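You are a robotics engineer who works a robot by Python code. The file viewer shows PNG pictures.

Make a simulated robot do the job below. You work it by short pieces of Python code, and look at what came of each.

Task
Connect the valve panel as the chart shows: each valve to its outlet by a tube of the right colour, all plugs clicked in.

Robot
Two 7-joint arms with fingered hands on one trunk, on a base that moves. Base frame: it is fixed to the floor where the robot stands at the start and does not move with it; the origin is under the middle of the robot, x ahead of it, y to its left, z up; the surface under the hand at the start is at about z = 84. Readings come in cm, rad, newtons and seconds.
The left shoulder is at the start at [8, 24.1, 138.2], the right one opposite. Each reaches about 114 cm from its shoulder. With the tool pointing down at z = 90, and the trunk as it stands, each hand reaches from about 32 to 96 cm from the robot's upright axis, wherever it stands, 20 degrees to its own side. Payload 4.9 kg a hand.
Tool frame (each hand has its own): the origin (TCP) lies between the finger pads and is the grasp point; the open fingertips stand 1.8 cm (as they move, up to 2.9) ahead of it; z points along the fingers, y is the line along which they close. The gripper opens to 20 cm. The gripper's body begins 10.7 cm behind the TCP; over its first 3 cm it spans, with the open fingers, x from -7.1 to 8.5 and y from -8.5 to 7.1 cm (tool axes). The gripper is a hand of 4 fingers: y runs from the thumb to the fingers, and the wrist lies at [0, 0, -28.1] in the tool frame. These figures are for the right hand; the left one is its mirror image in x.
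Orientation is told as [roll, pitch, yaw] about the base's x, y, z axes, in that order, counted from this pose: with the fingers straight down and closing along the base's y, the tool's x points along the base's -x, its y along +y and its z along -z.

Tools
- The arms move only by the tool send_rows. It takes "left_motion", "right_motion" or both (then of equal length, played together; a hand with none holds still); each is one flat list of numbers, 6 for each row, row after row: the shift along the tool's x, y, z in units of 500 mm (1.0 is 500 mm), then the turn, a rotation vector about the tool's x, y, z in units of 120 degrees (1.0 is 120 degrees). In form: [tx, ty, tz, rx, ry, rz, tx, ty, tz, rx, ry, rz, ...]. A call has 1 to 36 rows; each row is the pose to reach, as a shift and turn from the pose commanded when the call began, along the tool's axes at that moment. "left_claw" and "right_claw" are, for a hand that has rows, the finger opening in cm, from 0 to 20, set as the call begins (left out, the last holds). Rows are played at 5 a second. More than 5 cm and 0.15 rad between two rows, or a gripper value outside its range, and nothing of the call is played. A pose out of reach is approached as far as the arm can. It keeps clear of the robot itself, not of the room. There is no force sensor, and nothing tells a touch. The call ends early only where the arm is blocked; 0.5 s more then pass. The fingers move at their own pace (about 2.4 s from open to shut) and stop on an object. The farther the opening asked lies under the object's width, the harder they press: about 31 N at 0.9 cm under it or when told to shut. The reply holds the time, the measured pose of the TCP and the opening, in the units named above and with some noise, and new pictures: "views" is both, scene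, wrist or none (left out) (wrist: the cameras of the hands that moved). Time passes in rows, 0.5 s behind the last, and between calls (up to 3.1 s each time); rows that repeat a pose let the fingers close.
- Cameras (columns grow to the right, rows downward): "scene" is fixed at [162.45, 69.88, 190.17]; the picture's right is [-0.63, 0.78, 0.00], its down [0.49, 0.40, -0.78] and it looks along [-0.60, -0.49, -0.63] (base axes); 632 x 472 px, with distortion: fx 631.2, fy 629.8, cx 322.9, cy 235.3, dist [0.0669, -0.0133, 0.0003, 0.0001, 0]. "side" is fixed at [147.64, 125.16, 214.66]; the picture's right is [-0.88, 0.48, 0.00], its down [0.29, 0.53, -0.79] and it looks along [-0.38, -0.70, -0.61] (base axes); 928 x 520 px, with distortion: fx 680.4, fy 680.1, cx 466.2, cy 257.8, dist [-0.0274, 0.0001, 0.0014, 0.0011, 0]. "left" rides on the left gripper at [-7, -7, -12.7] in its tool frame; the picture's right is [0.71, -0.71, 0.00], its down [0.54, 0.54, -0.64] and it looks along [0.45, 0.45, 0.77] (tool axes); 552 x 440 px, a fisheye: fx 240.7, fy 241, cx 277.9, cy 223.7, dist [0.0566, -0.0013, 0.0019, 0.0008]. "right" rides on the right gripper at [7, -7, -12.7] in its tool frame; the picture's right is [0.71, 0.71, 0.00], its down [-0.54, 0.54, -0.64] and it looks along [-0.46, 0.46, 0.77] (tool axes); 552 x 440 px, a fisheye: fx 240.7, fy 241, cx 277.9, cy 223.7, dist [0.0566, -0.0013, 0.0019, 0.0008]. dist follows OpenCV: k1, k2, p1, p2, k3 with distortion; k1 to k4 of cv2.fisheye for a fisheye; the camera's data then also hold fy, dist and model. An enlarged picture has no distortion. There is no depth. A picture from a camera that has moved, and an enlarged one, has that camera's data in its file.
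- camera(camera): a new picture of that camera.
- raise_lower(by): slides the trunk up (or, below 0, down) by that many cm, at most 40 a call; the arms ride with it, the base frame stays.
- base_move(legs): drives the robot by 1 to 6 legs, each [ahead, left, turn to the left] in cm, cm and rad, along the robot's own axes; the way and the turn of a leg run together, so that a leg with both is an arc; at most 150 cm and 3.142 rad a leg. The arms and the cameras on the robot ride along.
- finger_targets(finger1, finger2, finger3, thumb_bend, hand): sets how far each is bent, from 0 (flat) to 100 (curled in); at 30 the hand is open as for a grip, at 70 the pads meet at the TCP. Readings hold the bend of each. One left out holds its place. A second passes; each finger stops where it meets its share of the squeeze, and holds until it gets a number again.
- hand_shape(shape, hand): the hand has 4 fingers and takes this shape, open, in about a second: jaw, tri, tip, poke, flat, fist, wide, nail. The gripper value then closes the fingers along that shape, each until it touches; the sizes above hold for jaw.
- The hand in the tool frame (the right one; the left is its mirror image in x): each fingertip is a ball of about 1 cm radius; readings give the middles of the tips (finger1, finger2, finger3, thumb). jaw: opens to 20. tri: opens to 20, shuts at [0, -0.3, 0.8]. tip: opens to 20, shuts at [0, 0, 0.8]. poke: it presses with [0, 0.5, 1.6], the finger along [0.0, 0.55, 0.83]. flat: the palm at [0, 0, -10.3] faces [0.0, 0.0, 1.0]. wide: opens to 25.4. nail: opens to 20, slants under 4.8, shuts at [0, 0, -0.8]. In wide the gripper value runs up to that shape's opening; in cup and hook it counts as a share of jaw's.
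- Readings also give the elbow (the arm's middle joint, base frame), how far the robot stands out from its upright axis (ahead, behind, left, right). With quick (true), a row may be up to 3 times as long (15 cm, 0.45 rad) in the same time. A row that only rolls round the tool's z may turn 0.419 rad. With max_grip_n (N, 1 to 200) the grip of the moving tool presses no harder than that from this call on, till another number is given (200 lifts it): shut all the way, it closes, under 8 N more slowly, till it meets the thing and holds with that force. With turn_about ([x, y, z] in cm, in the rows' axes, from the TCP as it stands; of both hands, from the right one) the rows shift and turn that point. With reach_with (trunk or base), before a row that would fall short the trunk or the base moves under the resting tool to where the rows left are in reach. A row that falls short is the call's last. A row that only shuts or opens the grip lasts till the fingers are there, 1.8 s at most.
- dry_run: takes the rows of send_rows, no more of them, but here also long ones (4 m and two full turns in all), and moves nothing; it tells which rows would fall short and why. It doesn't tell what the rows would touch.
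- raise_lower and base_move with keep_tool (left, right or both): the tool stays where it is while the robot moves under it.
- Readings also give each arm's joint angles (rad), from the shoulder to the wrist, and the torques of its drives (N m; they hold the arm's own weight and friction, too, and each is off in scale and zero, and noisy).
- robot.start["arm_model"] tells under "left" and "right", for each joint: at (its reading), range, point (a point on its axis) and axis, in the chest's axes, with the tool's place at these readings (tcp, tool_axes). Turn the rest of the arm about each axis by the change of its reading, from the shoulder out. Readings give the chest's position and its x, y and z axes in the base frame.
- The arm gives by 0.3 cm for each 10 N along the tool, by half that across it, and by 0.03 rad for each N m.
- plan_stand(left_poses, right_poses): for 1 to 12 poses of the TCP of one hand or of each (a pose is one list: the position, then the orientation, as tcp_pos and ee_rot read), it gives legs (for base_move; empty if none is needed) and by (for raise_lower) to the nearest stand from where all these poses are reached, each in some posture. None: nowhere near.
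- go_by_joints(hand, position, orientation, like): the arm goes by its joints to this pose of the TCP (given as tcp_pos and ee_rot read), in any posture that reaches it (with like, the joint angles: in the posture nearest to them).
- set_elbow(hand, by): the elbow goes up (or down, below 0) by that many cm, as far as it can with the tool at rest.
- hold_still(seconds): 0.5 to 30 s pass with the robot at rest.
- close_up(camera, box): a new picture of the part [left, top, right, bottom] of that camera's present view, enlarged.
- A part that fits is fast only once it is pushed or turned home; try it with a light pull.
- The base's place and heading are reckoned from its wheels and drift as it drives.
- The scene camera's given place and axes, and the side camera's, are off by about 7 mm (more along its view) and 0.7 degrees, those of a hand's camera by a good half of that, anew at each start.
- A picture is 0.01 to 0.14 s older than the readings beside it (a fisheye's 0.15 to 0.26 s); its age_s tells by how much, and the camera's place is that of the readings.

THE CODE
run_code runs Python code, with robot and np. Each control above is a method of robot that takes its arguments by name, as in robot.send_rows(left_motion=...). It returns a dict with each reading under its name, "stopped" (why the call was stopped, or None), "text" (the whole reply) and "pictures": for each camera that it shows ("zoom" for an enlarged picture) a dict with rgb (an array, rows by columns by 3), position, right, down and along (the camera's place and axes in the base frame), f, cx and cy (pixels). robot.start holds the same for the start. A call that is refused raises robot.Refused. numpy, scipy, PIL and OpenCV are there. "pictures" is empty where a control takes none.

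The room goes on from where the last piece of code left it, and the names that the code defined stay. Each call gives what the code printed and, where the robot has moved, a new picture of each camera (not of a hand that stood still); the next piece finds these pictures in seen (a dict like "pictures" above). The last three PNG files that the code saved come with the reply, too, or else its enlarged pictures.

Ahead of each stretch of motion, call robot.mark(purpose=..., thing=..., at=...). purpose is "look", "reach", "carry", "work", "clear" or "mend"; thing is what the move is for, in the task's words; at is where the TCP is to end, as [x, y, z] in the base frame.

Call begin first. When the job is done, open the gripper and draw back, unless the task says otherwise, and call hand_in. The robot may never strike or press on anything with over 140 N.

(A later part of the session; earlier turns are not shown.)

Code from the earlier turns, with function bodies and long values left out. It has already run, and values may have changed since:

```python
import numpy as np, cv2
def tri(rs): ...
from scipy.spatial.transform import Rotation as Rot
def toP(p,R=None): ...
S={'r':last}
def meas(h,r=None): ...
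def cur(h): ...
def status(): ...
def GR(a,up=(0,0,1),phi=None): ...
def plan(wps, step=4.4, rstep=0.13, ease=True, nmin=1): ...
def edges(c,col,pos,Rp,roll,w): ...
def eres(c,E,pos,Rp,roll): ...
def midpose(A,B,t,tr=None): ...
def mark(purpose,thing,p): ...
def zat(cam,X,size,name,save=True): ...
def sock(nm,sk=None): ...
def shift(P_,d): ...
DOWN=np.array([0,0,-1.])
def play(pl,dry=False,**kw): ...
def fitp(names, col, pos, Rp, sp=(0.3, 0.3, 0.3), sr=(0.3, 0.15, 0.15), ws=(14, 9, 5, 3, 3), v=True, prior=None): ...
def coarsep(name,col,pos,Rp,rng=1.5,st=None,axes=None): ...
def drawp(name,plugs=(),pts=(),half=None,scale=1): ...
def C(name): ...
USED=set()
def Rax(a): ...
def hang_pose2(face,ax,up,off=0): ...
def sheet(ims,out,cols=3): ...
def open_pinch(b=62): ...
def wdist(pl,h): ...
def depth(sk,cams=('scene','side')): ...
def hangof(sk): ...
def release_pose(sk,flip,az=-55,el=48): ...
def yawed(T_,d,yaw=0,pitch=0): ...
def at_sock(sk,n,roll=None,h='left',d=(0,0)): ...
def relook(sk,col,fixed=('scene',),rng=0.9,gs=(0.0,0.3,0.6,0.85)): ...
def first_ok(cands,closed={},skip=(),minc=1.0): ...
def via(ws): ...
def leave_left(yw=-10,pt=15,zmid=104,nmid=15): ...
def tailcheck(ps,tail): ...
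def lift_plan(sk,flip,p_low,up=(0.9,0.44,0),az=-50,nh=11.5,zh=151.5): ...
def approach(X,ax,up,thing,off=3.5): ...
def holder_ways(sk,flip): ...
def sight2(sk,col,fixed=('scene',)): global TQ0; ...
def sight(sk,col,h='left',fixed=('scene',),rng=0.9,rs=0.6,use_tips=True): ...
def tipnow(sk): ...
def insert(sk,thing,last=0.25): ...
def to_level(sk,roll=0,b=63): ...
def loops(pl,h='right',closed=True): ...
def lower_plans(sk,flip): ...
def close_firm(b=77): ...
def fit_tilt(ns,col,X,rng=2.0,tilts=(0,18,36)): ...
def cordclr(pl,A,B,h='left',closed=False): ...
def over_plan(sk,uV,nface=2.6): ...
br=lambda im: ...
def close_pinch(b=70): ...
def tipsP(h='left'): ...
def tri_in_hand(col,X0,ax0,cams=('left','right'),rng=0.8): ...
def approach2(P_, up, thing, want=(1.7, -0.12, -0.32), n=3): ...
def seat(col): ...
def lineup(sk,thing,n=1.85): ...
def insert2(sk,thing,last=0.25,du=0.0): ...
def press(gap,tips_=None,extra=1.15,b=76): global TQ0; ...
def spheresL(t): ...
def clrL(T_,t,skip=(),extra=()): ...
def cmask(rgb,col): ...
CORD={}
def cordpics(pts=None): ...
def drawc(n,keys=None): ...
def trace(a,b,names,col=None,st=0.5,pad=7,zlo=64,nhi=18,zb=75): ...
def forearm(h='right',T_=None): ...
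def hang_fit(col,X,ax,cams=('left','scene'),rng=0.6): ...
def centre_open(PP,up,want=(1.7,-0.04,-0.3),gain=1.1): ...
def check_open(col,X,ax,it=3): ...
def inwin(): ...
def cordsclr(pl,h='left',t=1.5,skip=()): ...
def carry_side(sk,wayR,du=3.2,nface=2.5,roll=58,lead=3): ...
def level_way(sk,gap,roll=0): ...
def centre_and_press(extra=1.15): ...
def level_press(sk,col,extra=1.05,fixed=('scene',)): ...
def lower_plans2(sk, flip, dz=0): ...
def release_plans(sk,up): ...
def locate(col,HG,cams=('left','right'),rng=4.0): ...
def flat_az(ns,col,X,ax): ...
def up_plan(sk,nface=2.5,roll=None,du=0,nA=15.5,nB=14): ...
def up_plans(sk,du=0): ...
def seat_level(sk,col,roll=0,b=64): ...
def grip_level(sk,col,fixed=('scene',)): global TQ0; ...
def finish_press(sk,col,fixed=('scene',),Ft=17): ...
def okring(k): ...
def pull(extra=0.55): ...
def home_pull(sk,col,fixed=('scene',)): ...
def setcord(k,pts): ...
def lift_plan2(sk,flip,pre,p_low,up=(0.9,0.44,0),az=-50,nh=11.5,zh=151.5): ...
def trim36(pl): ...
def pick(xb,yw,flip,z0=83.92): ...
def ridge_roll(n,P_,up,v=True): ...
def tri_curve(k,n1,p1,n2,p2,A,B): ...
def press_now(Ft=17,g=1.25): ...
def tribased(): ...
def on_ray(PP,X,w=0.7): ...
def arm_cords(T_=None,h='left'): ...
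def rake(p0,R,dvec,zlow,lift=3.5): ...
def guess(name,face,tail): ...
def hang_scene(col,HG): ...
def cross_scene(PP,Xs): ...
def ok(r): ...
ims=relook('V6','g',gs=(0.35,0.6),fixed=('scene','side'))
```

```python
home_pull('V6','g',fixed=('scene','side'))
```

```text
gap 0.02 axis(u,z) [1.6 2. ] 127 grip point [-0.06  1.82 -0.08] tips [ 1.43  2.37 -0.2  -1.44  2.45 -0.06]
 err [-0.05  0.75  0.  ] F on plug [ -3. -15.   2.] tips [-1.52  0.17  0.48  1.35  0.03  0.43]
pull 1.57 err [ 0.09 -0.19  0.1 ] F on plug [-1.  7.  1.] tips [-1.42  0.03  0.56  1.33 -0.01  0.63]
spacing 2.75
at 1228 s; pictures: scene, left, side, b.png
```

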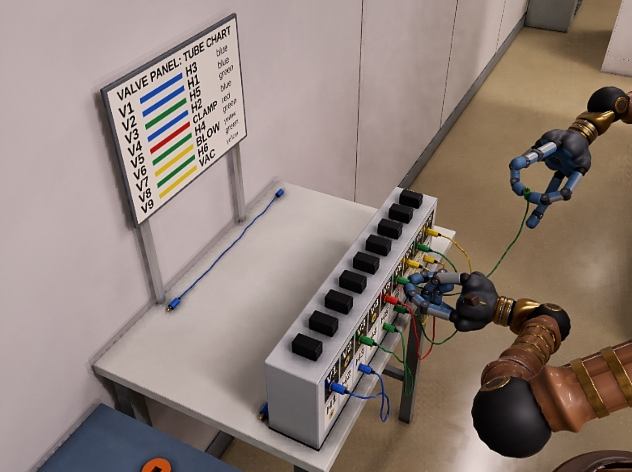

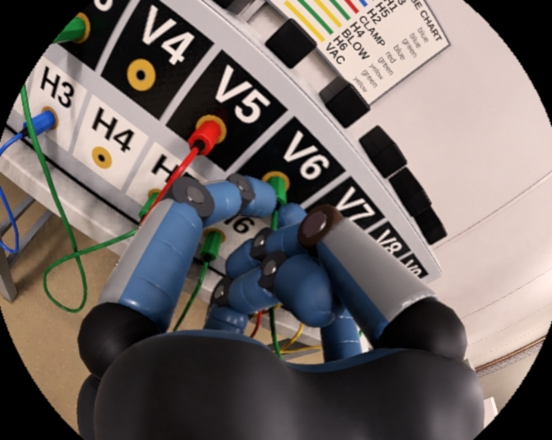

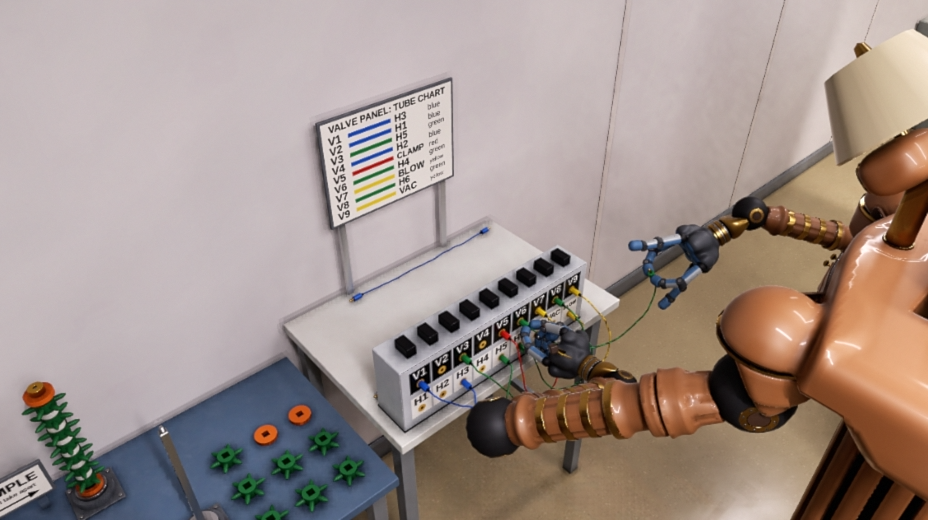

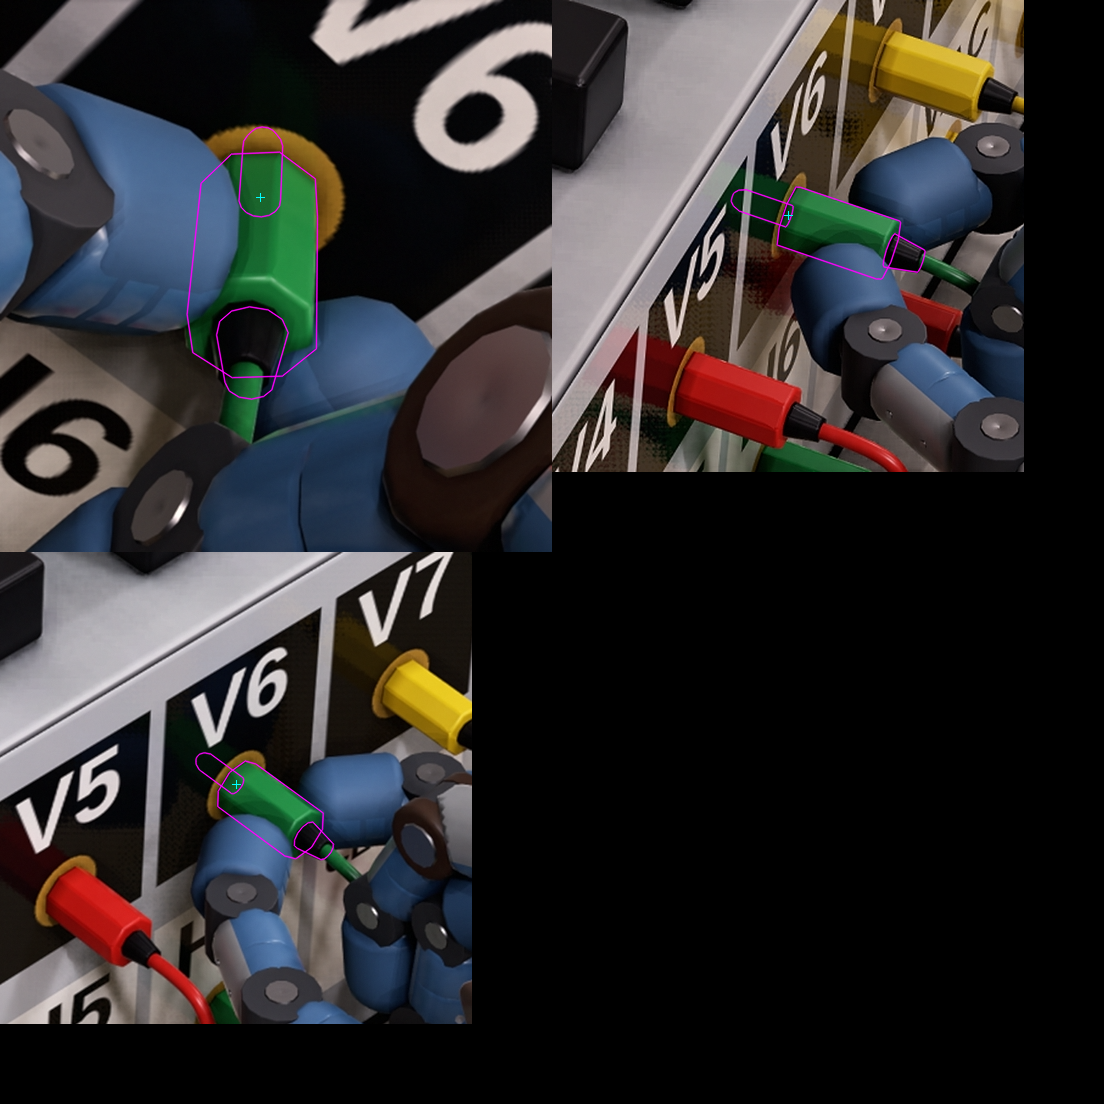

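```python
ims=depth('V6'); sheet(ims,'b',2)
```

```text
V6 ['scene gap 0.07 ax [ 2.  -1.1] n56', 'side gap 0.11 ax [ 0.8 -0.9] n31']
at 1234 s; pictures: b.png
```

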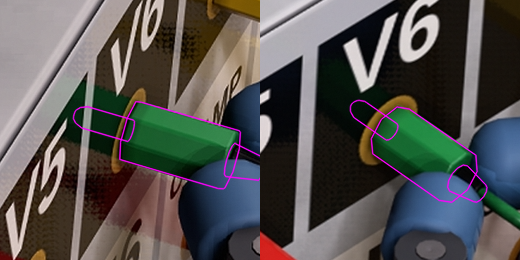

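```python
USED.add('V6')
np.set_printoptions(precision=1,suppress=True)
for k_,Q in CORD.items(): print(k_,len(Q),[tuple(float(x) for x in q.round(1)) for q in Q[::max(1,len(Q)//14)]])
np.set_printoptions(precision=2,suppress=True)
pl=first_ok(lower_plans2('V6',False,0),{'right':True},skip=('V6',),minc=-0.3)
cordsclr(pl,'left',2.75); cordsclr(pl,'right'); print(wdist(pl,'left').min(),wdist(pl,'left').max(),wdist(pl,'right').max())
```

```text
V7 83 [(-12.8, 4.0, 97.2), (-13.1, 5.2, 94.9), (-13.1, 5.2, 92.5), (-13.1, 5.2, 90.0), (-13.1, 5.2, 87.5), (-13.0, 5.4, 85.0), (-13.1, 5.5, 82.4), (-13.4, 5.7, 79.9), (-14.6, 5.5, 77.9), (-16.6, 5.2, 76.2), (-18.8, 5.0, 75.2), (-20.8, 5.2, 76.7), (-22.1, 5.2, 78.9), (-23.4, 5.1, 81.0), (-24.8, 4.7, 83.1), (-25.5, 4.9, 85.4), (-25.6, 4.7, 87.8)]
V3 82 [(13.0, 4.0, 97.5), (12.0, 5.2, 96.0), (10.1, 5.7, 93.5), (8.3, 6.0, 91.0), (6.7, 5.8, 88.5), (5.1, 6.7, 86.0), (4.9, 7.4, 83.5), (5.3, 7.5, 81.0), (5.5, 7.7, 78.5), (4.9, 8.4, 76.1), (2.5, 8.4, 75.2), (1.5, 8.1, 76.5), (1.8, 7.6, 79.0), (2.5, 6.7, 81.5), (3.4, 6.4, 84.0), (2.5, 5.9, 86.5), (0.6, 4.3, 88.7)]
V1 76 [(25.5, 4.0, 97.2), (23.3, 5.9, 95.0), (21.5, 5.5, 92.5), (19.3, 5.2, 90.0), (16.8, 6.1, 88.4), (14.7, 5.8, 86.0), (12.8, 5.7, 83.5), (11.4, 6.1, 81.0), (11.2, 6.6, 78.5), (11.9, 6.7, 76.1), (13.7, 6.7, 76.5), (14.8, 6.3, 79.0), (14.6, 6.2, 81.5), (14.1, 6.0, 84.0), (13.7, 5.6, 86.5), (12.8, 4.0, 88.7)]
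V5 82 [(0.0, 4.0, 97.2), (-0.3, 5.7, 95.0), (-0.3, 6.5, 92.5), (-0.3, 7.1, 90.0), (-0.8, 7.5, 87.5), (-1.0, 7.7, 85.0), (-1.6, 8.0, 82.5), (-2.9, 8.2, 80.0), (-5.3, 8.2, 77.6), (-7.8, 8.4, 76.6), (-10.1, 8.4, 75.7), (-12.3, 8.1, 77.0), (-14.8, 7.2, 79.2), (-15.8, 6.7, 81.5), (-15.6, 6.3, 84.0), (-14.8, 5.9, 86.5), (-13.3, 4.3, 88.5)]
V9 94 [(-25.6, 3.6, 97.5), (-26.6, 5.9, 96.0), (-26.9, 8.5, 94.5), (-28.0, 9.9, 92.1), (-29.4, 10.4, 89.5), (-30.7, 10.6, 86.8), (-31.4, 11.0, 84.0), (-31.2, 11.4, 81.0), (-29.6, 11.8, 78.5), (-27.1, 11.5, 76.9), (-24.3, 10.5, 76.8), (-22.0, 9.3, 78.2), (-20.5, 8.3, 80.5), (-19.4, 7.5, 83.2), (-19.0, 6.7, 86.1), (-18.8, 5.0, 88.5)]
V8 85 [(-19.4, 4.0, 97.2), (-19.7, 6.7, 95.7), (-20.3, 9.1, 93.0), (-22.1, 9.5, 90.0), (-21.7, 12.1, 87.0), (-20.2, 13.2, 84.0), (-18.7, 13.2, 81.0), (-16.2, 12.7, 78.0), (-14.5, 10.2, 75.0), (-12.9, 9.0, 75.0), (-10.2, 9.2, 78.0), (-8.4, 8.0, 81.0), (-8.1, 6.1, 84.0), (-6.9, 6.1, 87.0), (-6.2, 4.0, 89.0)]
rows 30 every row is in reach
left V5 0.9 (row 0, at [-4.   0.   0.9]); V7 1.4 (row 0, at [4.  0.  0.9]); panel 3.9 (row 0, at [-4.   0.   0.9])
right table 8.3 (row 20, at [-12.6   0.   -1. ]); H9 8.5 (row 18, at [-12.6   0.   -1. ]); V9 9.4 (row 15, at [-12.6   0.   -1. ])
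hands 14.5 (row 4)
candidate 0
left to cords: ['V7 [] at [ 4.75  0.   -1.2 ]', 'V5 [(0, 1.6)] at [-4.75  0.   -1.2 ]']
right to cords: ['V9 [(21, -0.2)] at [-12.6   0.   -1. ]', 'V8 [] at [-12.6   0.   -1. ]']
37.0 69.0 76.0
at 1238 s; pictures: scene, side
```

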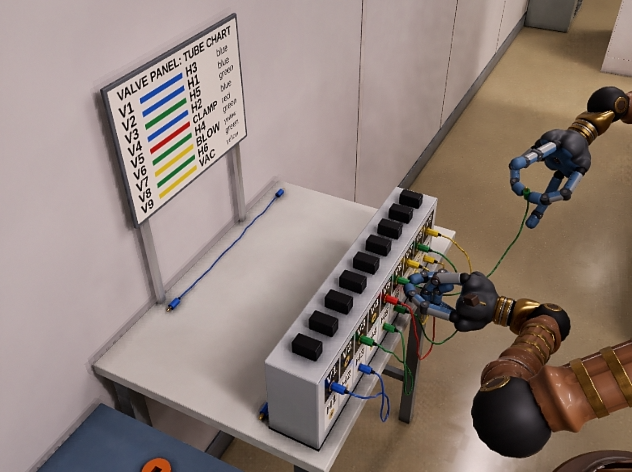

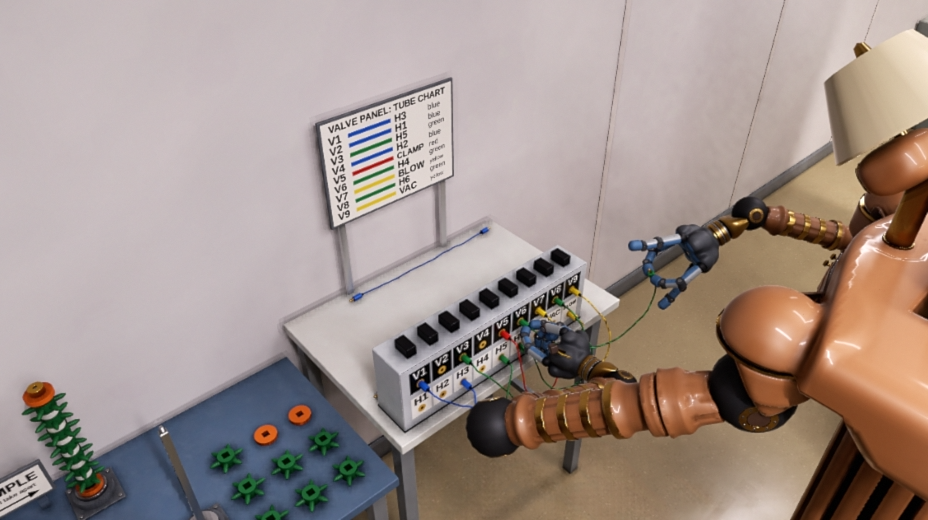

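```python
def lower_plans3(sk,flip,n1=25,n2=19.5,nL=19):
    u=sock(sk)[0]; TL=cur('left'); TR=cur('right')
    for az,el in ((-60,48),(-45,48)):
        Trel=shift(release_pose(sk,flip,az,el),[0,1.2,0])
        for yw,pt in ((-10,15),(0,10)):
            Lw=(np.array([u+23,19,65.]),GR(DOWN,[0.85,0.53,0]))
            wL=[yawed(TL,[0.3,9.5,0.5],yw,pt),(np.array([u+9,nL,min(95.,TL[0][2]-1)]),GR([0.0,-0.6,-0.8],(1,0.1,0.1))),(np.array([u+20,20,75.]),midpose((0,GR(DOWN,[1,0.1,0])),Lw,0.7)[1]),Lw]
            wR=[(TR[0]+[1,2.0,-6],midpose(TR,Trel,0.08)[1]),(np.array([u-15,n1,80.]),midpose(TR,Trel,0.45)[1]),(np.array([u-9,n2,60.]),midpose(TR,Trel,0.92)[1]),Trel]
            yield plan(dict(left=wL,right=wR),rstep=0.14)
pl=first_ok(lower_plans3('V6',False),{'right':True},skip=('V6',),minc=-0.3)
cordsclr(pl,'left',2.75); cordsclr(pl,'right'); print(wdist(pl,'left').min(),wdist(pl,'left').max(),wdist(pl,'right').min(),wdist(pl,'right').max())
print([round(float(np.linalg.norm(T_[0]-sock('V6'))),1) for T_ in pl['right']], pl['right'][-1][0])
```

```text
rows 30 every row is in reach
left V5 0.9 (row 0, at [-4.   0.   0.9]); V7 1.5 (row 0, at [4.  0.  0.9]); panel 3.9 (row 0, at [-4.   0.   0.9])
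right table 10.9 (row 20, at [-12.6   0.   -1. ]); H9 11.5 (row 18, at [-12.6   0.   -1. ]); H8 12.1 (row 18, at [-12.6   0.   -1. ])
hands 14.2 (row 6)
candidate 0
left to cords: ['V7 [] at [ 4.75  0.   -1.2 ]', 'V5 [(0, 1.6)] at [-4.75  0.   -1.2 ]']
right to cords: ['V9 [] at [-12.6   0.   -1. ]', 'V8 [] at [-12.6   0.   -1. ]']
37.0 69.0 38.0 76.0
[33.7, 33.2, 32.6, 32.0, 31.7, 31.5, 31.4, 31.4, 31.4, 31.4, 31.4, 31.5, 31.6, 31.7, 31.9, 32.2, 32.6, 33.3, 34.3, 35.6, 36.8, 38.0, 39.3, 40.6, 42.1, 43.4, 43.6, 43.5, 43.5, 43.6] [-9.59  7.44 54.75]
at 1243 s; pictures: scene, side
```

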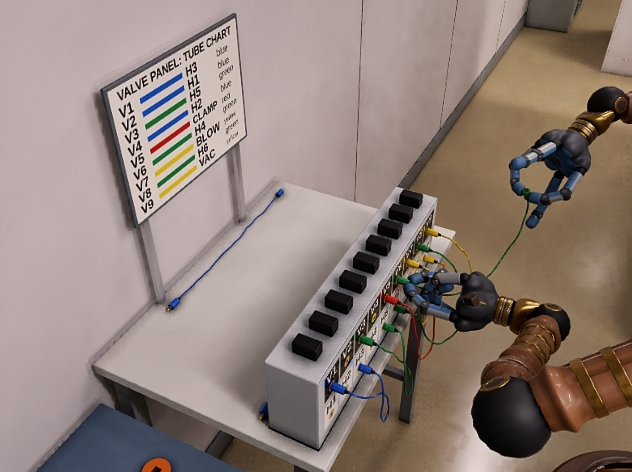

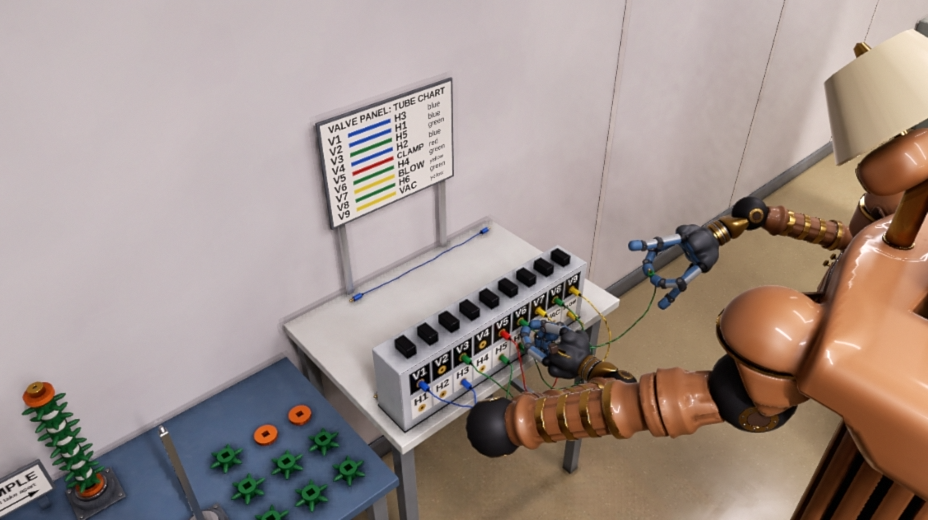

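```python
zat('scene',sock('V6')+[-2,9,-4],150,'q1',0); zat('side',sock('V6')+[-2,9,-4],150,'q2',0)
sheet([br(drawp('q1',[],[])),br(drawp('q2',[],[]))],'a',2)
```

```text
at 1246 s; pictures: a.png
```

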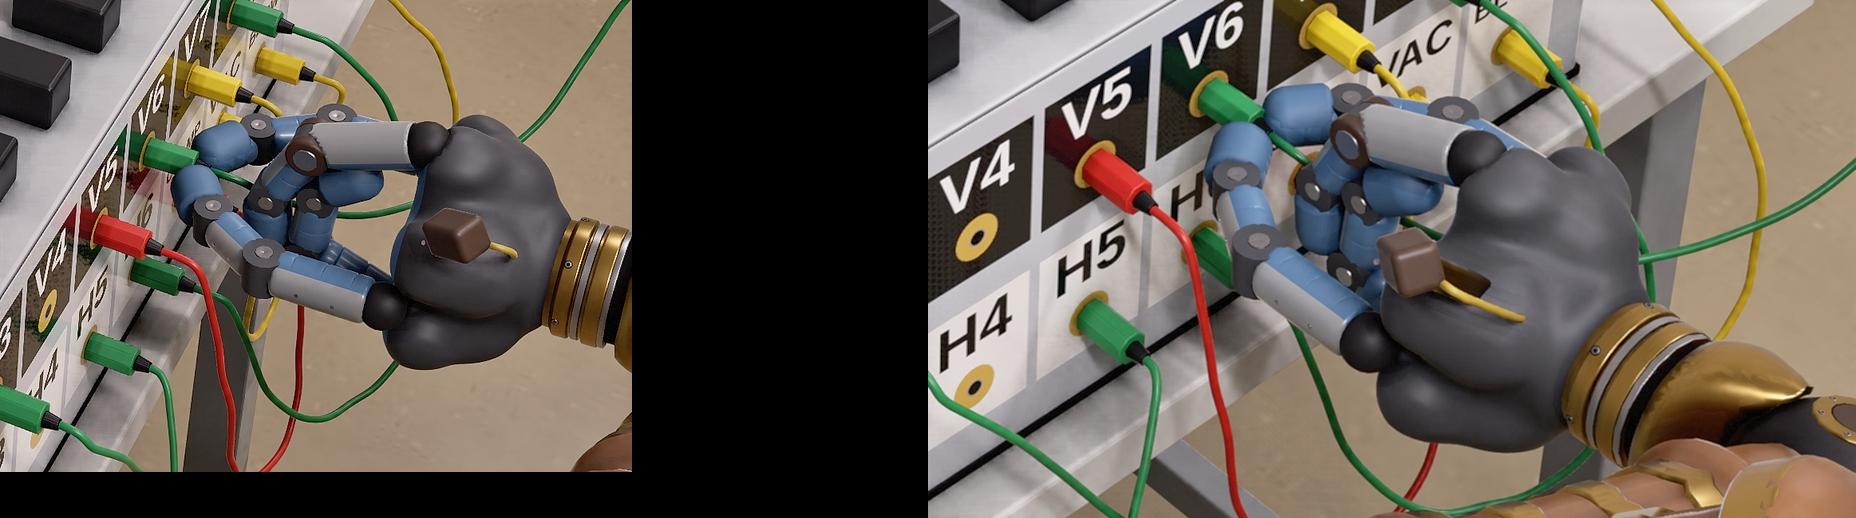

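```python
mark('carry','green tube',pl['right'][-1][0])
open_pinch(63); play(pl); status()
```

```text
bend [63.0, 100.0, 63.0, 92.0] spacing 5.50
t 1258.5 base [-13.14  72.26] -90.0 chest z 137.44
left tcp [16.53 18.75 64.98] err [-0.08 -0.25 -0.02] [ 0.07  0.1  -0.05] elbow [ 47.99  50.53 116.54] q [ 1.28  1.16 -2.55  1.51  0.17  0.29  0.61] bend [63.0, 100.0, 63.0, 92.0]
right tcp [-9.4   7.33 54.59] err [ 0.19 -0.11 -0.16] [-0.26  0.11 -0.03] elbow [-13.38  57.04  99.89] q [ 1.7  -0.61 -1.15  1.19  0.23 -0.64 -1.4 ] bend [26.0, 73.0, 19.0, 63.0]
at 1259 s; pictures: scene, right, left, side
```

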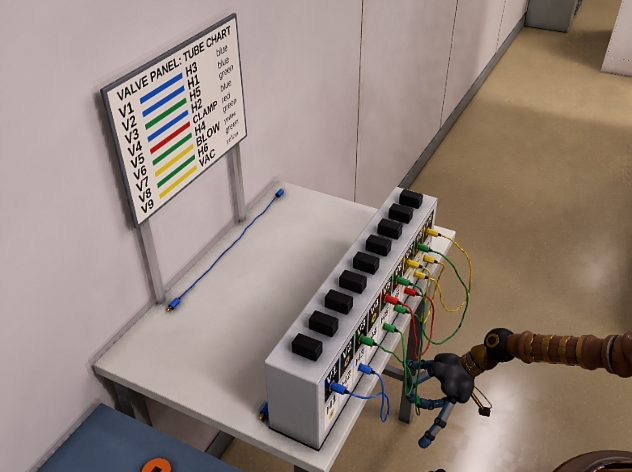

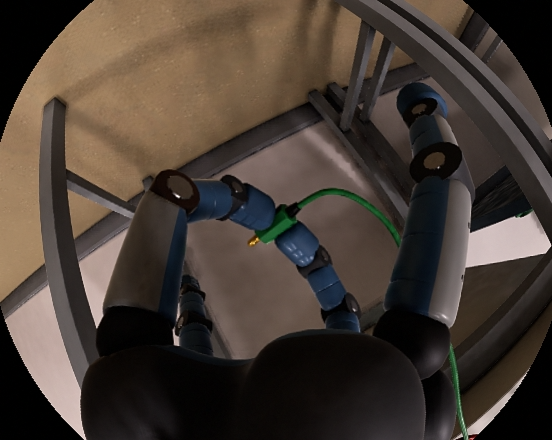

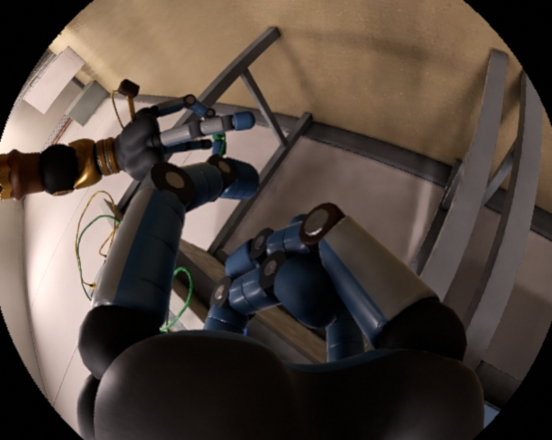

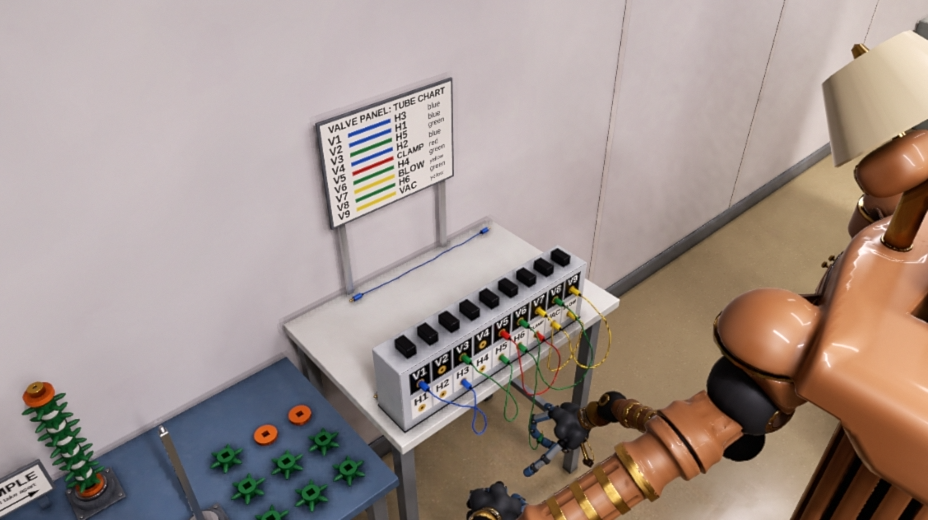

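```python
pR=toP(*meas('right'))[0]
zat('scene',pR+[0,2,6],150,'q1',0); zat('side',pR+[0,2,6],150,'q2',0)
zat('scene',sock('H4')+[0,5,-3],190,'q3',0); zat('side',sock('H4')+[0,5,-3],200,'q4',0)
sheet([br(drawp(n_,[],[])) for n_ in ('q1','q2','q3','q4')],'a',2)
print(np.array(S['r']['right_fingertips'])@toP(*meas('right'))[1].T+pR)
```

```text
[[  0.75  12.84  54.07]
 [ -9.15   6.86  56.2 ]
 [-19.88   0.93  54.33]
 [-10.27   8.76  54.3 ]]
at 1259 s; pictures: a.png
```

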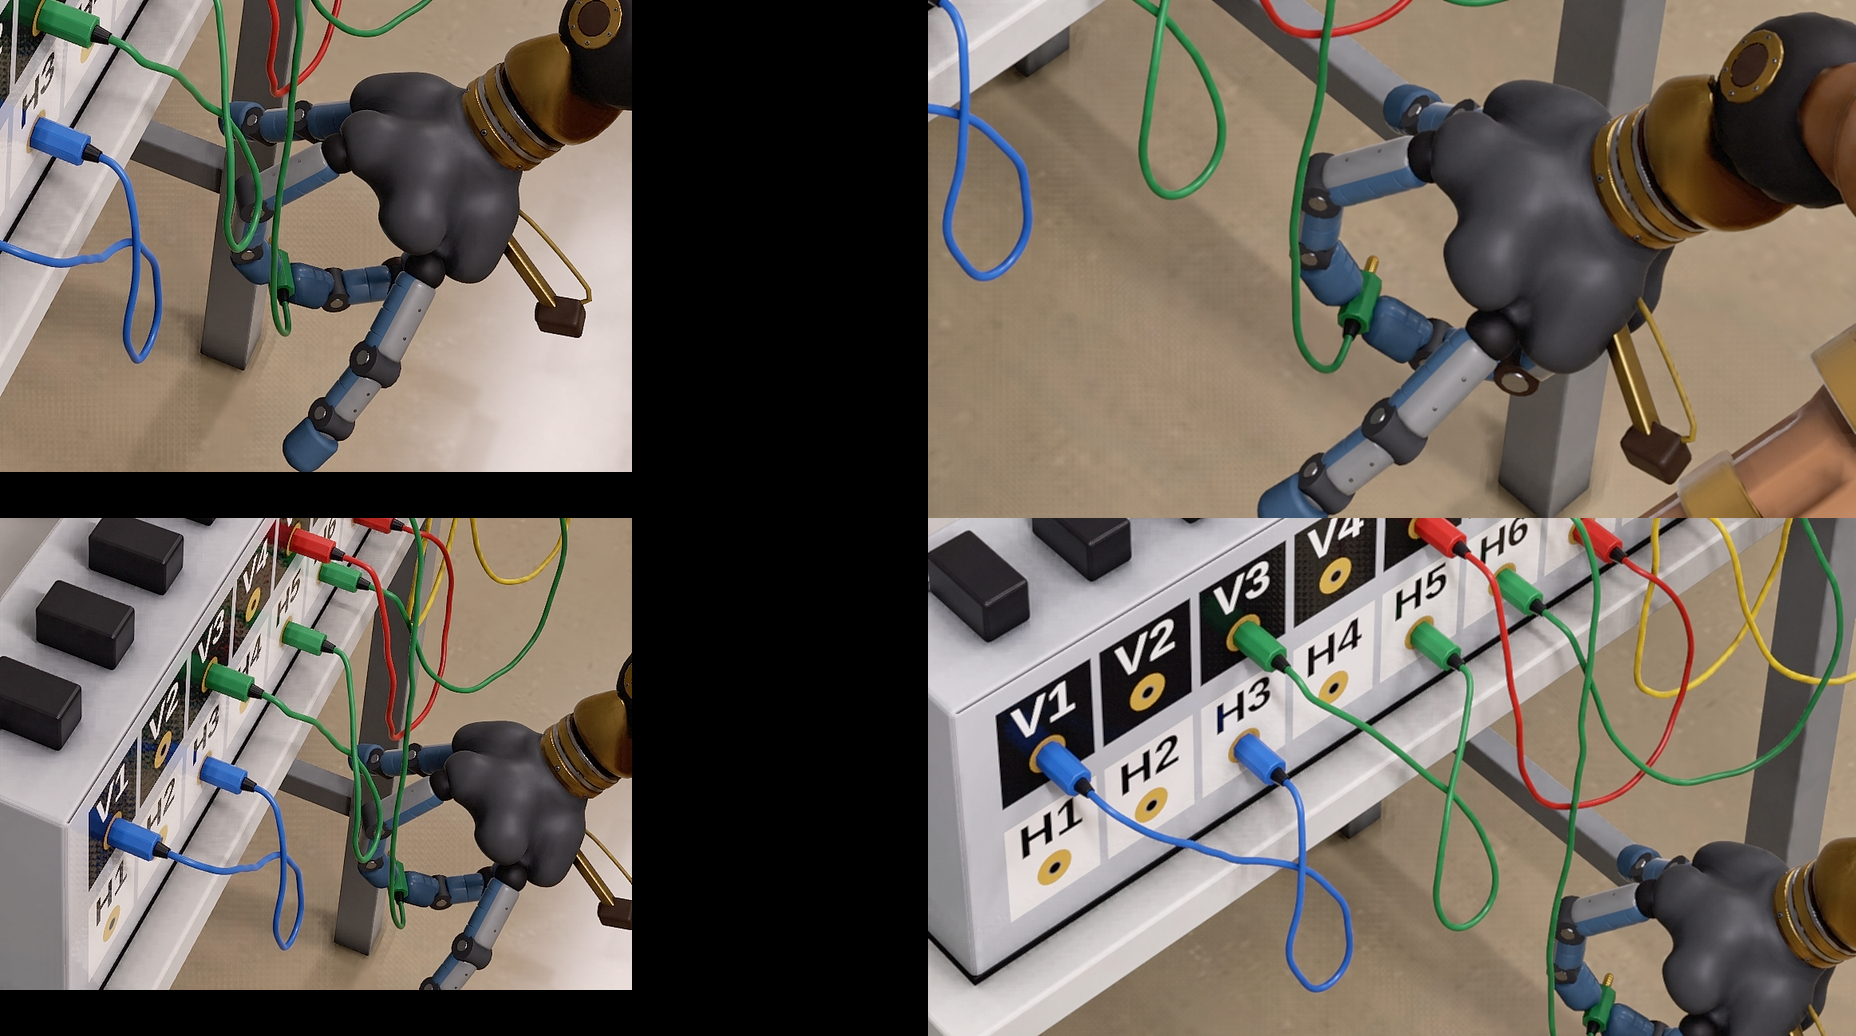

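```python
ns=cordpics(); Qv3=trace('V3','H5',['cscene','cside'],nhi=14,zb=79); Qv1=trace('V1','H3',['cscene','cside'],nhi=14,zb=79)
UPH=np.array([0.8,0.6,0])
pl=first_ok(release_plans('V6',UPH),minc=0.5)
cordsclr(pl,'left',2.75); cordsclr(pl,'right'); print(wdist(pl,'left').max(),wdist(pl,'right').max())
if pl:
    mark('reach','green tube',pl['left'][-1][0]); play(pl,right_claw=4.0); status()
```

```text
V3 len 56.0 bad 0.00 
 [[12.9, 4.0, 97.4], [10.9, 5.2, 94.5], [7.8, 5.7, 90.5], [5.4, 7.2, 86.5], [5.0, 7.7, 82.5], [5.8, 8.1, 78.5], [3.5, 8.1, 74.5], [0.0, 6.3, 71.3], [-1.1, 5.7, 69.7], [-0.8, 6.2, 73.5], [0.3, 6.2, 77.5], [2.1, 6.2, 81.5], [2.4, 5.9, 85.5], [0.1, 4.0, 88.7]]
V1 len 48.7 bad 0.01 
 [[25.5, 4.0, 97.2], [23.3, 5.2, 94.5], [20.3, 5.2, 91.0], [17.3, 6.4, 89.2], [14.6, 6.5, 86.0], [12.2, 5.5, 82.5], [10.6, 5.7, 79.5], [11.1, 6.5, 76.0], [11.5, 5.4, 73.2], [13.1, 6.4, 75.5], [14.8, 6.3, 79.0], [14.5, 6.2, 82.0], [13.8, 5.8, 85.5], [12.8, 4.0, 88.7]]
rows 16 every row is in reach
left legL 14.0 (row 7, at [ 7.3  0.  -4.5]); table 15.4 (row 0, at [ 7.3  0.  -4.5]); blue 15.8 (row 0, at [ 7.3  0.  -4.5])
right table 9.4 (row 14, at [14.6  0.  -1. ]); legR 9.8 (row 7, at [-14.6   0.   -1. ]); H9 12.4 (row 14, at [14.6  0.  -1. ])
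hands 12.8 (row 3)
candidate 0
left to cords: []
right to cords: ['V9 [(13, 1.7), (14, 1.2), (15, 1.2)] at [12.6  0.  -1. ]']
80.0 76.0
t 1263.5 base [-13.13  72.26] -90.0 chest z 137.52
left tcp [ 0.02 10.45 51.03] err [-0.15 -0.17 -0.13] [-0.19  0.06  0.07] elbow [ 30.89  44.63 101.9 ] q [ 0.91  0.72 -2.26  0.98  0.18  0.25  0.58] bend [63.0, 100.0, 63.0, 93.0]
right tcp [-32.42  16.14  65.87] err [-0.03  0.14 -0.18] [-0.33 -0.1   0.01] elbow [-36.01  60.54  92.53] q [ 1.54 -0.07 -1.03  1.42  0.94 -1.56 -0.23] bend [0.0, 67.0, 0.0, 57.0]
at 1264 s; pictures: scene, right, left, side, 1785_zoom.png, 1786_zoom.png
```

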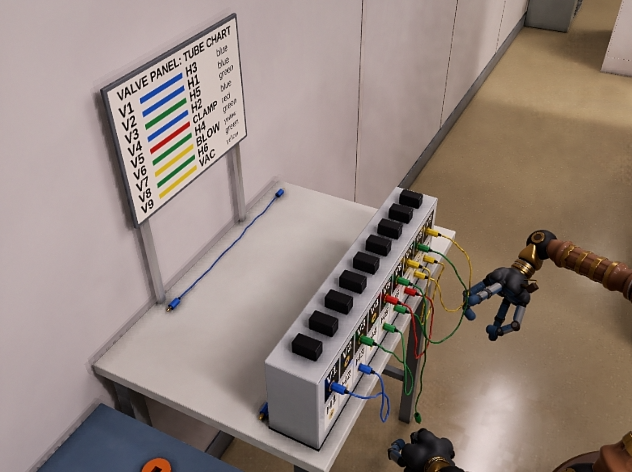

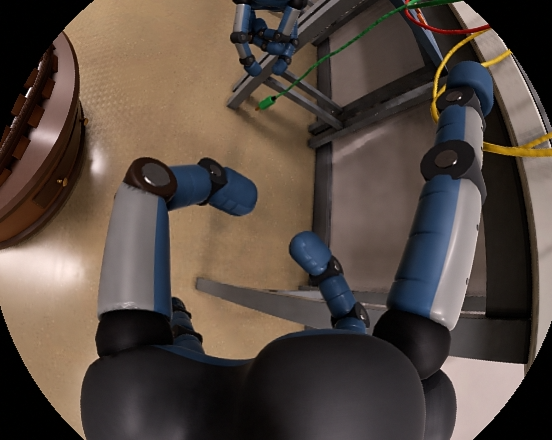

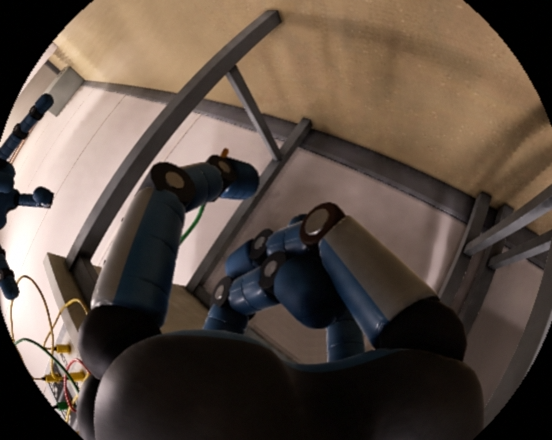

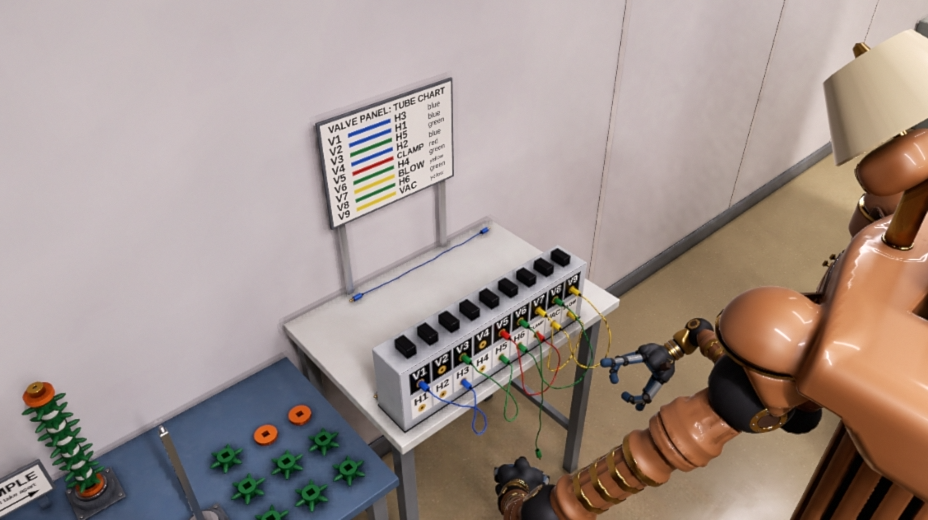

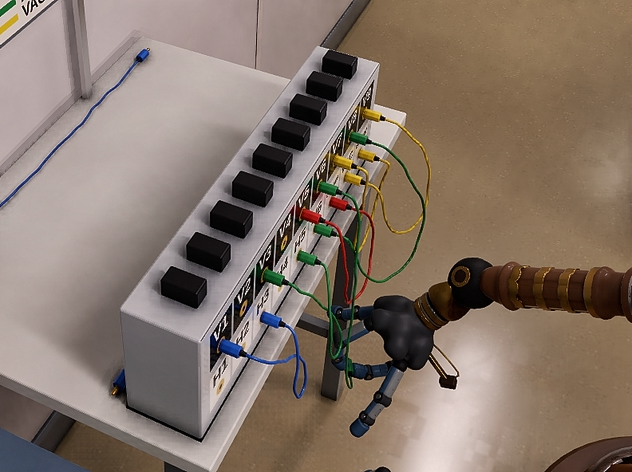

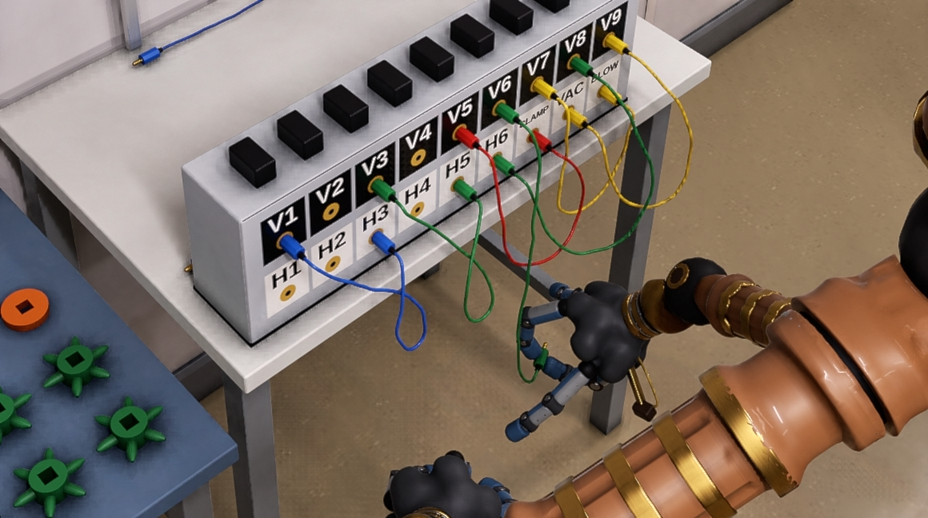

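```python
HG=hangof('V6')+[0,3.5,0]
zat('right',HG,92,'wright',0); fr=fit_tilt(['wright'],'g',HG,rng=4.0,tilts=(0,15,30)); print(fr[0],fr[1][:,0])
zat('scene',fr[0],70,'wscene',0); zat('side',fr[0],100,'wside',0); zat('left',fr[0],120,'wleft',0)
sheet([br(drawp(n_,[fr],half=236)) for n_ in ('wright','wscene','wside','wleft')],'a',4)
```

```text
64 [-7.16  8.38 47.77] [-0.17  0.25 -0.95]
63 [-7.09  8.33 47.76] [-0.26  0.3  -0.92]
61 [-7.17  8.39 47.78] [-0.15  0.23 -0.96]
59 [-7.16  8.36 47.82] [-0.18  0.24 -0.95]
[-7.16  8.38 47.77] [-0.17  0.25 -0.95]
at 1264 s; pictures: a.png
```

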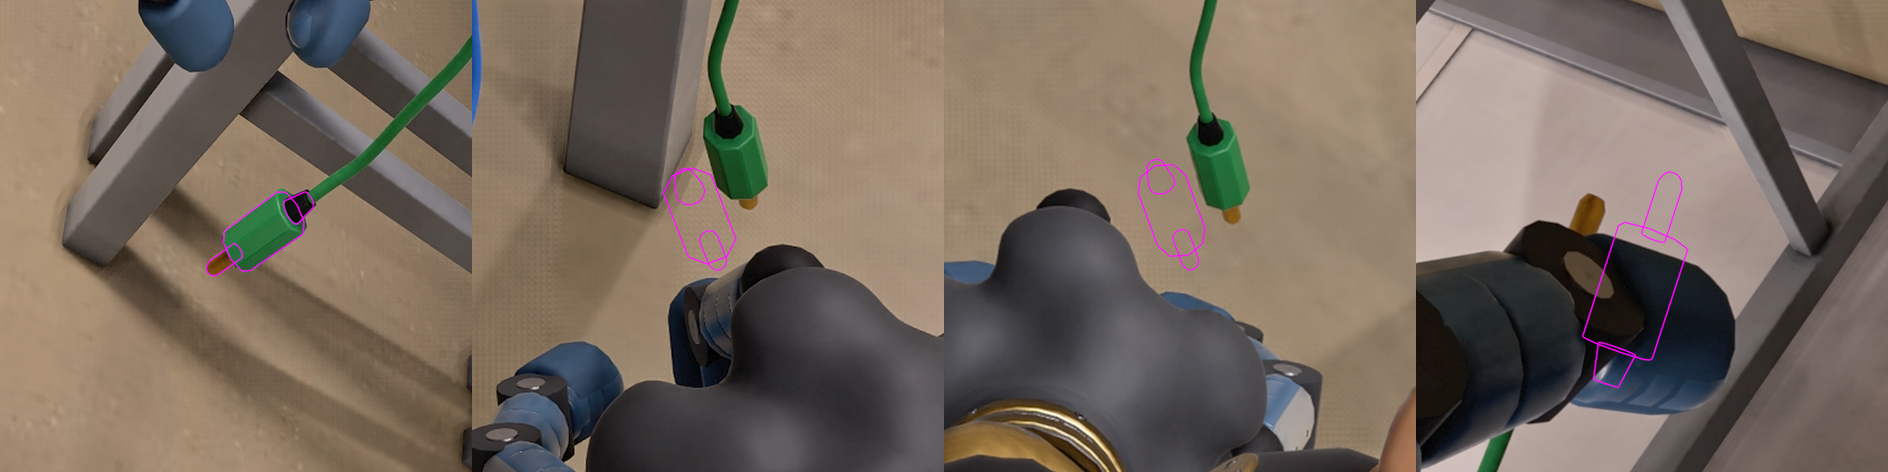

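```python
u_=lambda v:v/np.linalg.norm(v)
def multi(col,f0,cams=('right','scene','side'),rng=2.5,show=True):
    rays=[]; fs={}
    for c in cams:
        n_='w'+c; zat(c,f0[0],{'right':92,'scene':70,'side':100,'left':120}[c],n_,0)
        p,_=coarsep(n_,col,f0[0],f0[1],rng=rng); best=[]
        for ro in (0,15,30):
            q,R_=fitp([n_],col,p,f0[1]@Rot.from_euler('x',np.radians(ro)).as_matrix(),sp=(.3,.3,.3),sr=(.3,.1,.1),ws=(7,4,3,3),v=False)
            best.append(((np.abs(eres(C(n_),edges(C(n_),col,q,R_,0,3)[0],q,R_,0))<1.3).sum(),q,R_))
        sc,q,R_=max(best,key=lambda b:b[0]); fs[c]=(q,R_); cp=C(n_)['position']; rays.append((cp,u_(q-cp))); print(c,sc,q,R_[:,0],'az %.0f'%(np.degrees(np.arctan2(R_[1,1],R_[0,1]))%45))
    X_,e=tri(rays); print('tri',X_,np.round(e,2))
    if show: sheet([br(drawp('w'+c,[fs[c]],half=236)) for c in cams],'a',len(cams))
    return X_,fs
X,fs=multi('g',fr)
ax=u_(sum(v[1][:,0] for v in fs.values())); print(ax)
zat('left',X,120,'wleft',0); sheet([br(drawp('wleft',[(X,Rax(ax))],half=236))],'b',1)
print(ridge_roll('wside',fs['side'],UPH)); print(ridge_roll('wscene',fs['scene'],UPH))
```

```text
right 66 [-7.19  8.41 47.85] [-0.2   0.26 -0.94] az 26
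scene 61 [-8.86  8.68 48.85] [-0.13  0.21 -0.97] az 21
side 61 [-8.96  8.52 48.71] [-0.13  0.2  -0.97] az 14
tri [-8.52  8.92 49.32] [0.26 0.16 0.12]
[-0.15  0.22 -0.96]
ridges [-0.74, -0.42, 0.18, 0.78] sides [-0.74  0.78]
flats off by [(15, np.float64(0.224)), (14, np.float64(0.224)), (16, np.float64(0.22)), (13, np.float64(0.219))] flat az 22
(np.float64(15.0), array([ 0.93,  0.38, -0.05]))
ridges [-0.78, -0.65, -0.16, -0.05, 0.47, 0.79] sides [-0.78  0.79]
flats off by [(14, np.float64(0.223)), (15, np.float64(0.222)), (13, np.float64(0.22)), (16, np.float64(0.214))] flat az 23
(np.float64(14.0), array([ 0.92,  0.39, -0.04]))
at 1264 s; pictures: a.png, b.png
```

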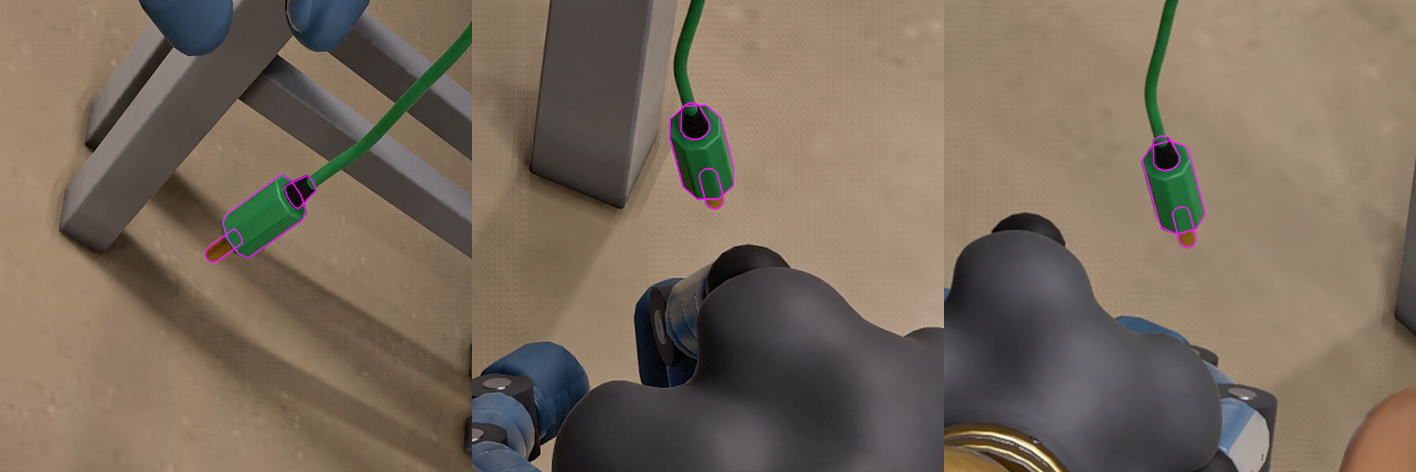

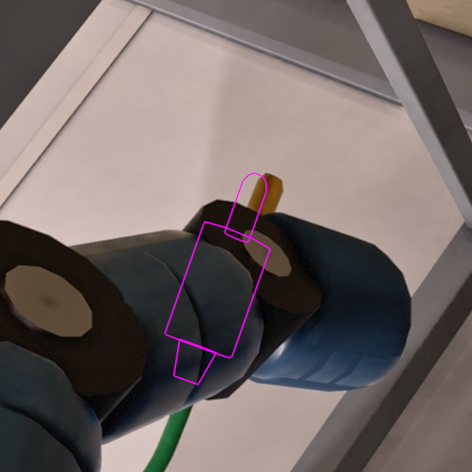

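```python
X=np.array([-8.5,8.65,49.25]); a_=np.radians(23); UPH=np.array([np.cos(a_),np.sin(a_),0])
Th=hang_pose2(X,ax,UPH,2.7); arm_cords(Th)
pl=first_ok([plan({'left':[Th]},step=2.5,rstep=0.12)],minc=0.5); print(wdist(pl,'left').max(), Th[0]); cordsclr(pl,'left',2.75)
if pl and wdist(pl,'left').max()<86: mark('reach','green tube',Th[0]); play(pl); status()
```

```text
wrist [17.62 14.34 67.2 ] axis to cords {'V7': 29.8, 'V3': 14.7, 'V1': 12.0, 'V5': 22.3, 'V9': 35.6, 'V8': 25.9}
rows 5 every row is in reach
left table 12.1 (row 4, at [  0.   0. -28.]); legL 13.1 (row 4, at [  0.   0. -28.]); blue 16.5 (row 4, at [  0.   0. -28.])
candidate 0
87.0 [-5.04  9.5  51.3 ]
left to cords: []
at 1264 s; pictures: scene, side
```

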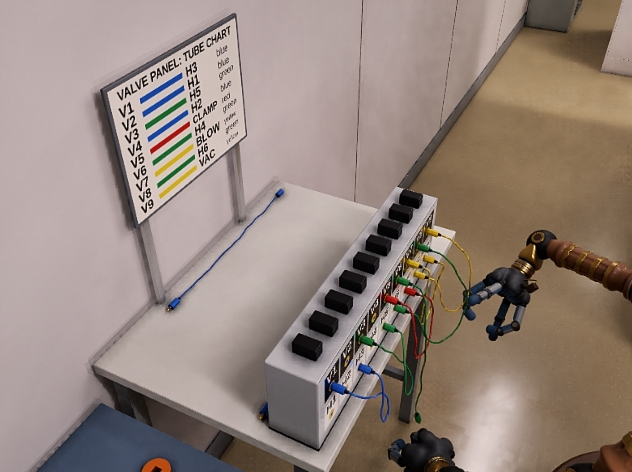

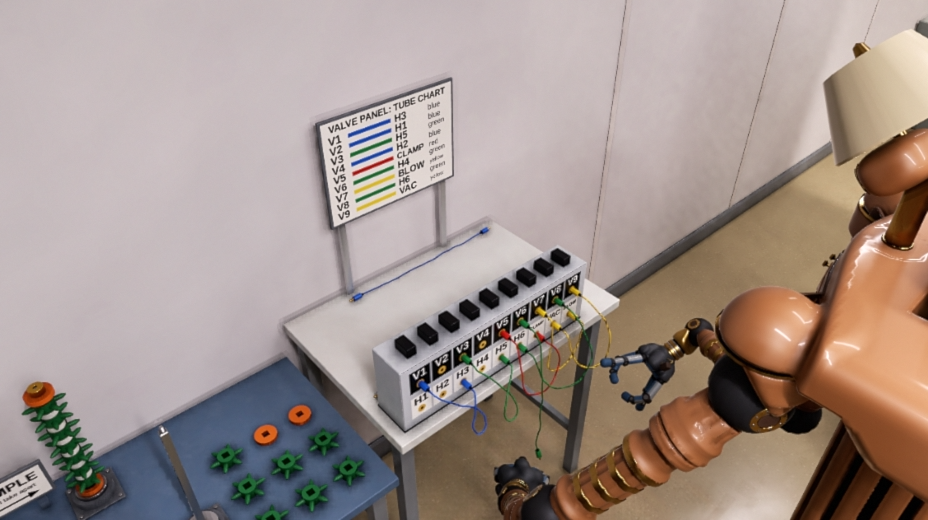

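```python
a_=np.radians(66); UPH=np.array([np.cos(a_),np.sin(a_),0])
Th=hang_pose2(X,ax,UPH,2.7); arm_cords(Th); Tg_=hang_pose2(X,ax,UPH,0); arm_cords(Tg_)
pl=first_ok([plan({'left':[Th]},step=2.5,rstep=0.12)],minc=0.5); print(wdist(pl,'left').max(), Th[0]); cordsclr(pl,'left',2.75)
pl2=plan({'left':[Th,Tg_]},step=2.5,rstep=0.12); play(pl2,dry=True); print(wdist(pl2,'left'))
Sx,Sr=spheresL(2.75); Pp=np.array([X-ax*t for t in np.linspace(-1.4,6,12)])
print([round(float((np.linalg.norm((Sx@R.T+p)[:,None]-Pp[None],axis=2).min(1)-Sr).min()-0.8),1) for p,R in pl['left']])
```

```text
wrist [ 5.5  26.64 72.  ] axis to cords {'V7': 25.6, 'V3': 16.0, 'V1': 20.4, 'V5': 19.2, 'V9': 29.2, 'V8': 21.0}
wrist [ 4.33 24.23 71.62] axis to cords {'V7': 23.8, 'V3': 14.0, 'V1': 19.0, 'V5': 17.5, 'V9': 27.5, 'V8': 19.2}
rows 6 every row is in reach
left table 17.0 (row 5, at [  0.   4. -13.]); legL 20.0 (row 0, at [  4.   0. -13.]); panel 21.9 (row 5, at [  0.   4. -13.])
candidate 0
79.0 [-6.67 11.16 51.95]
left to cords: []
rows 8 every row is in reach
[79. 78. 78. 77. 76. 76. 77. 77.]
[4.9, 3.6, 2.6, 1.9, 1.9, 2.0]
at 1264 s; pictures: scene, side
```

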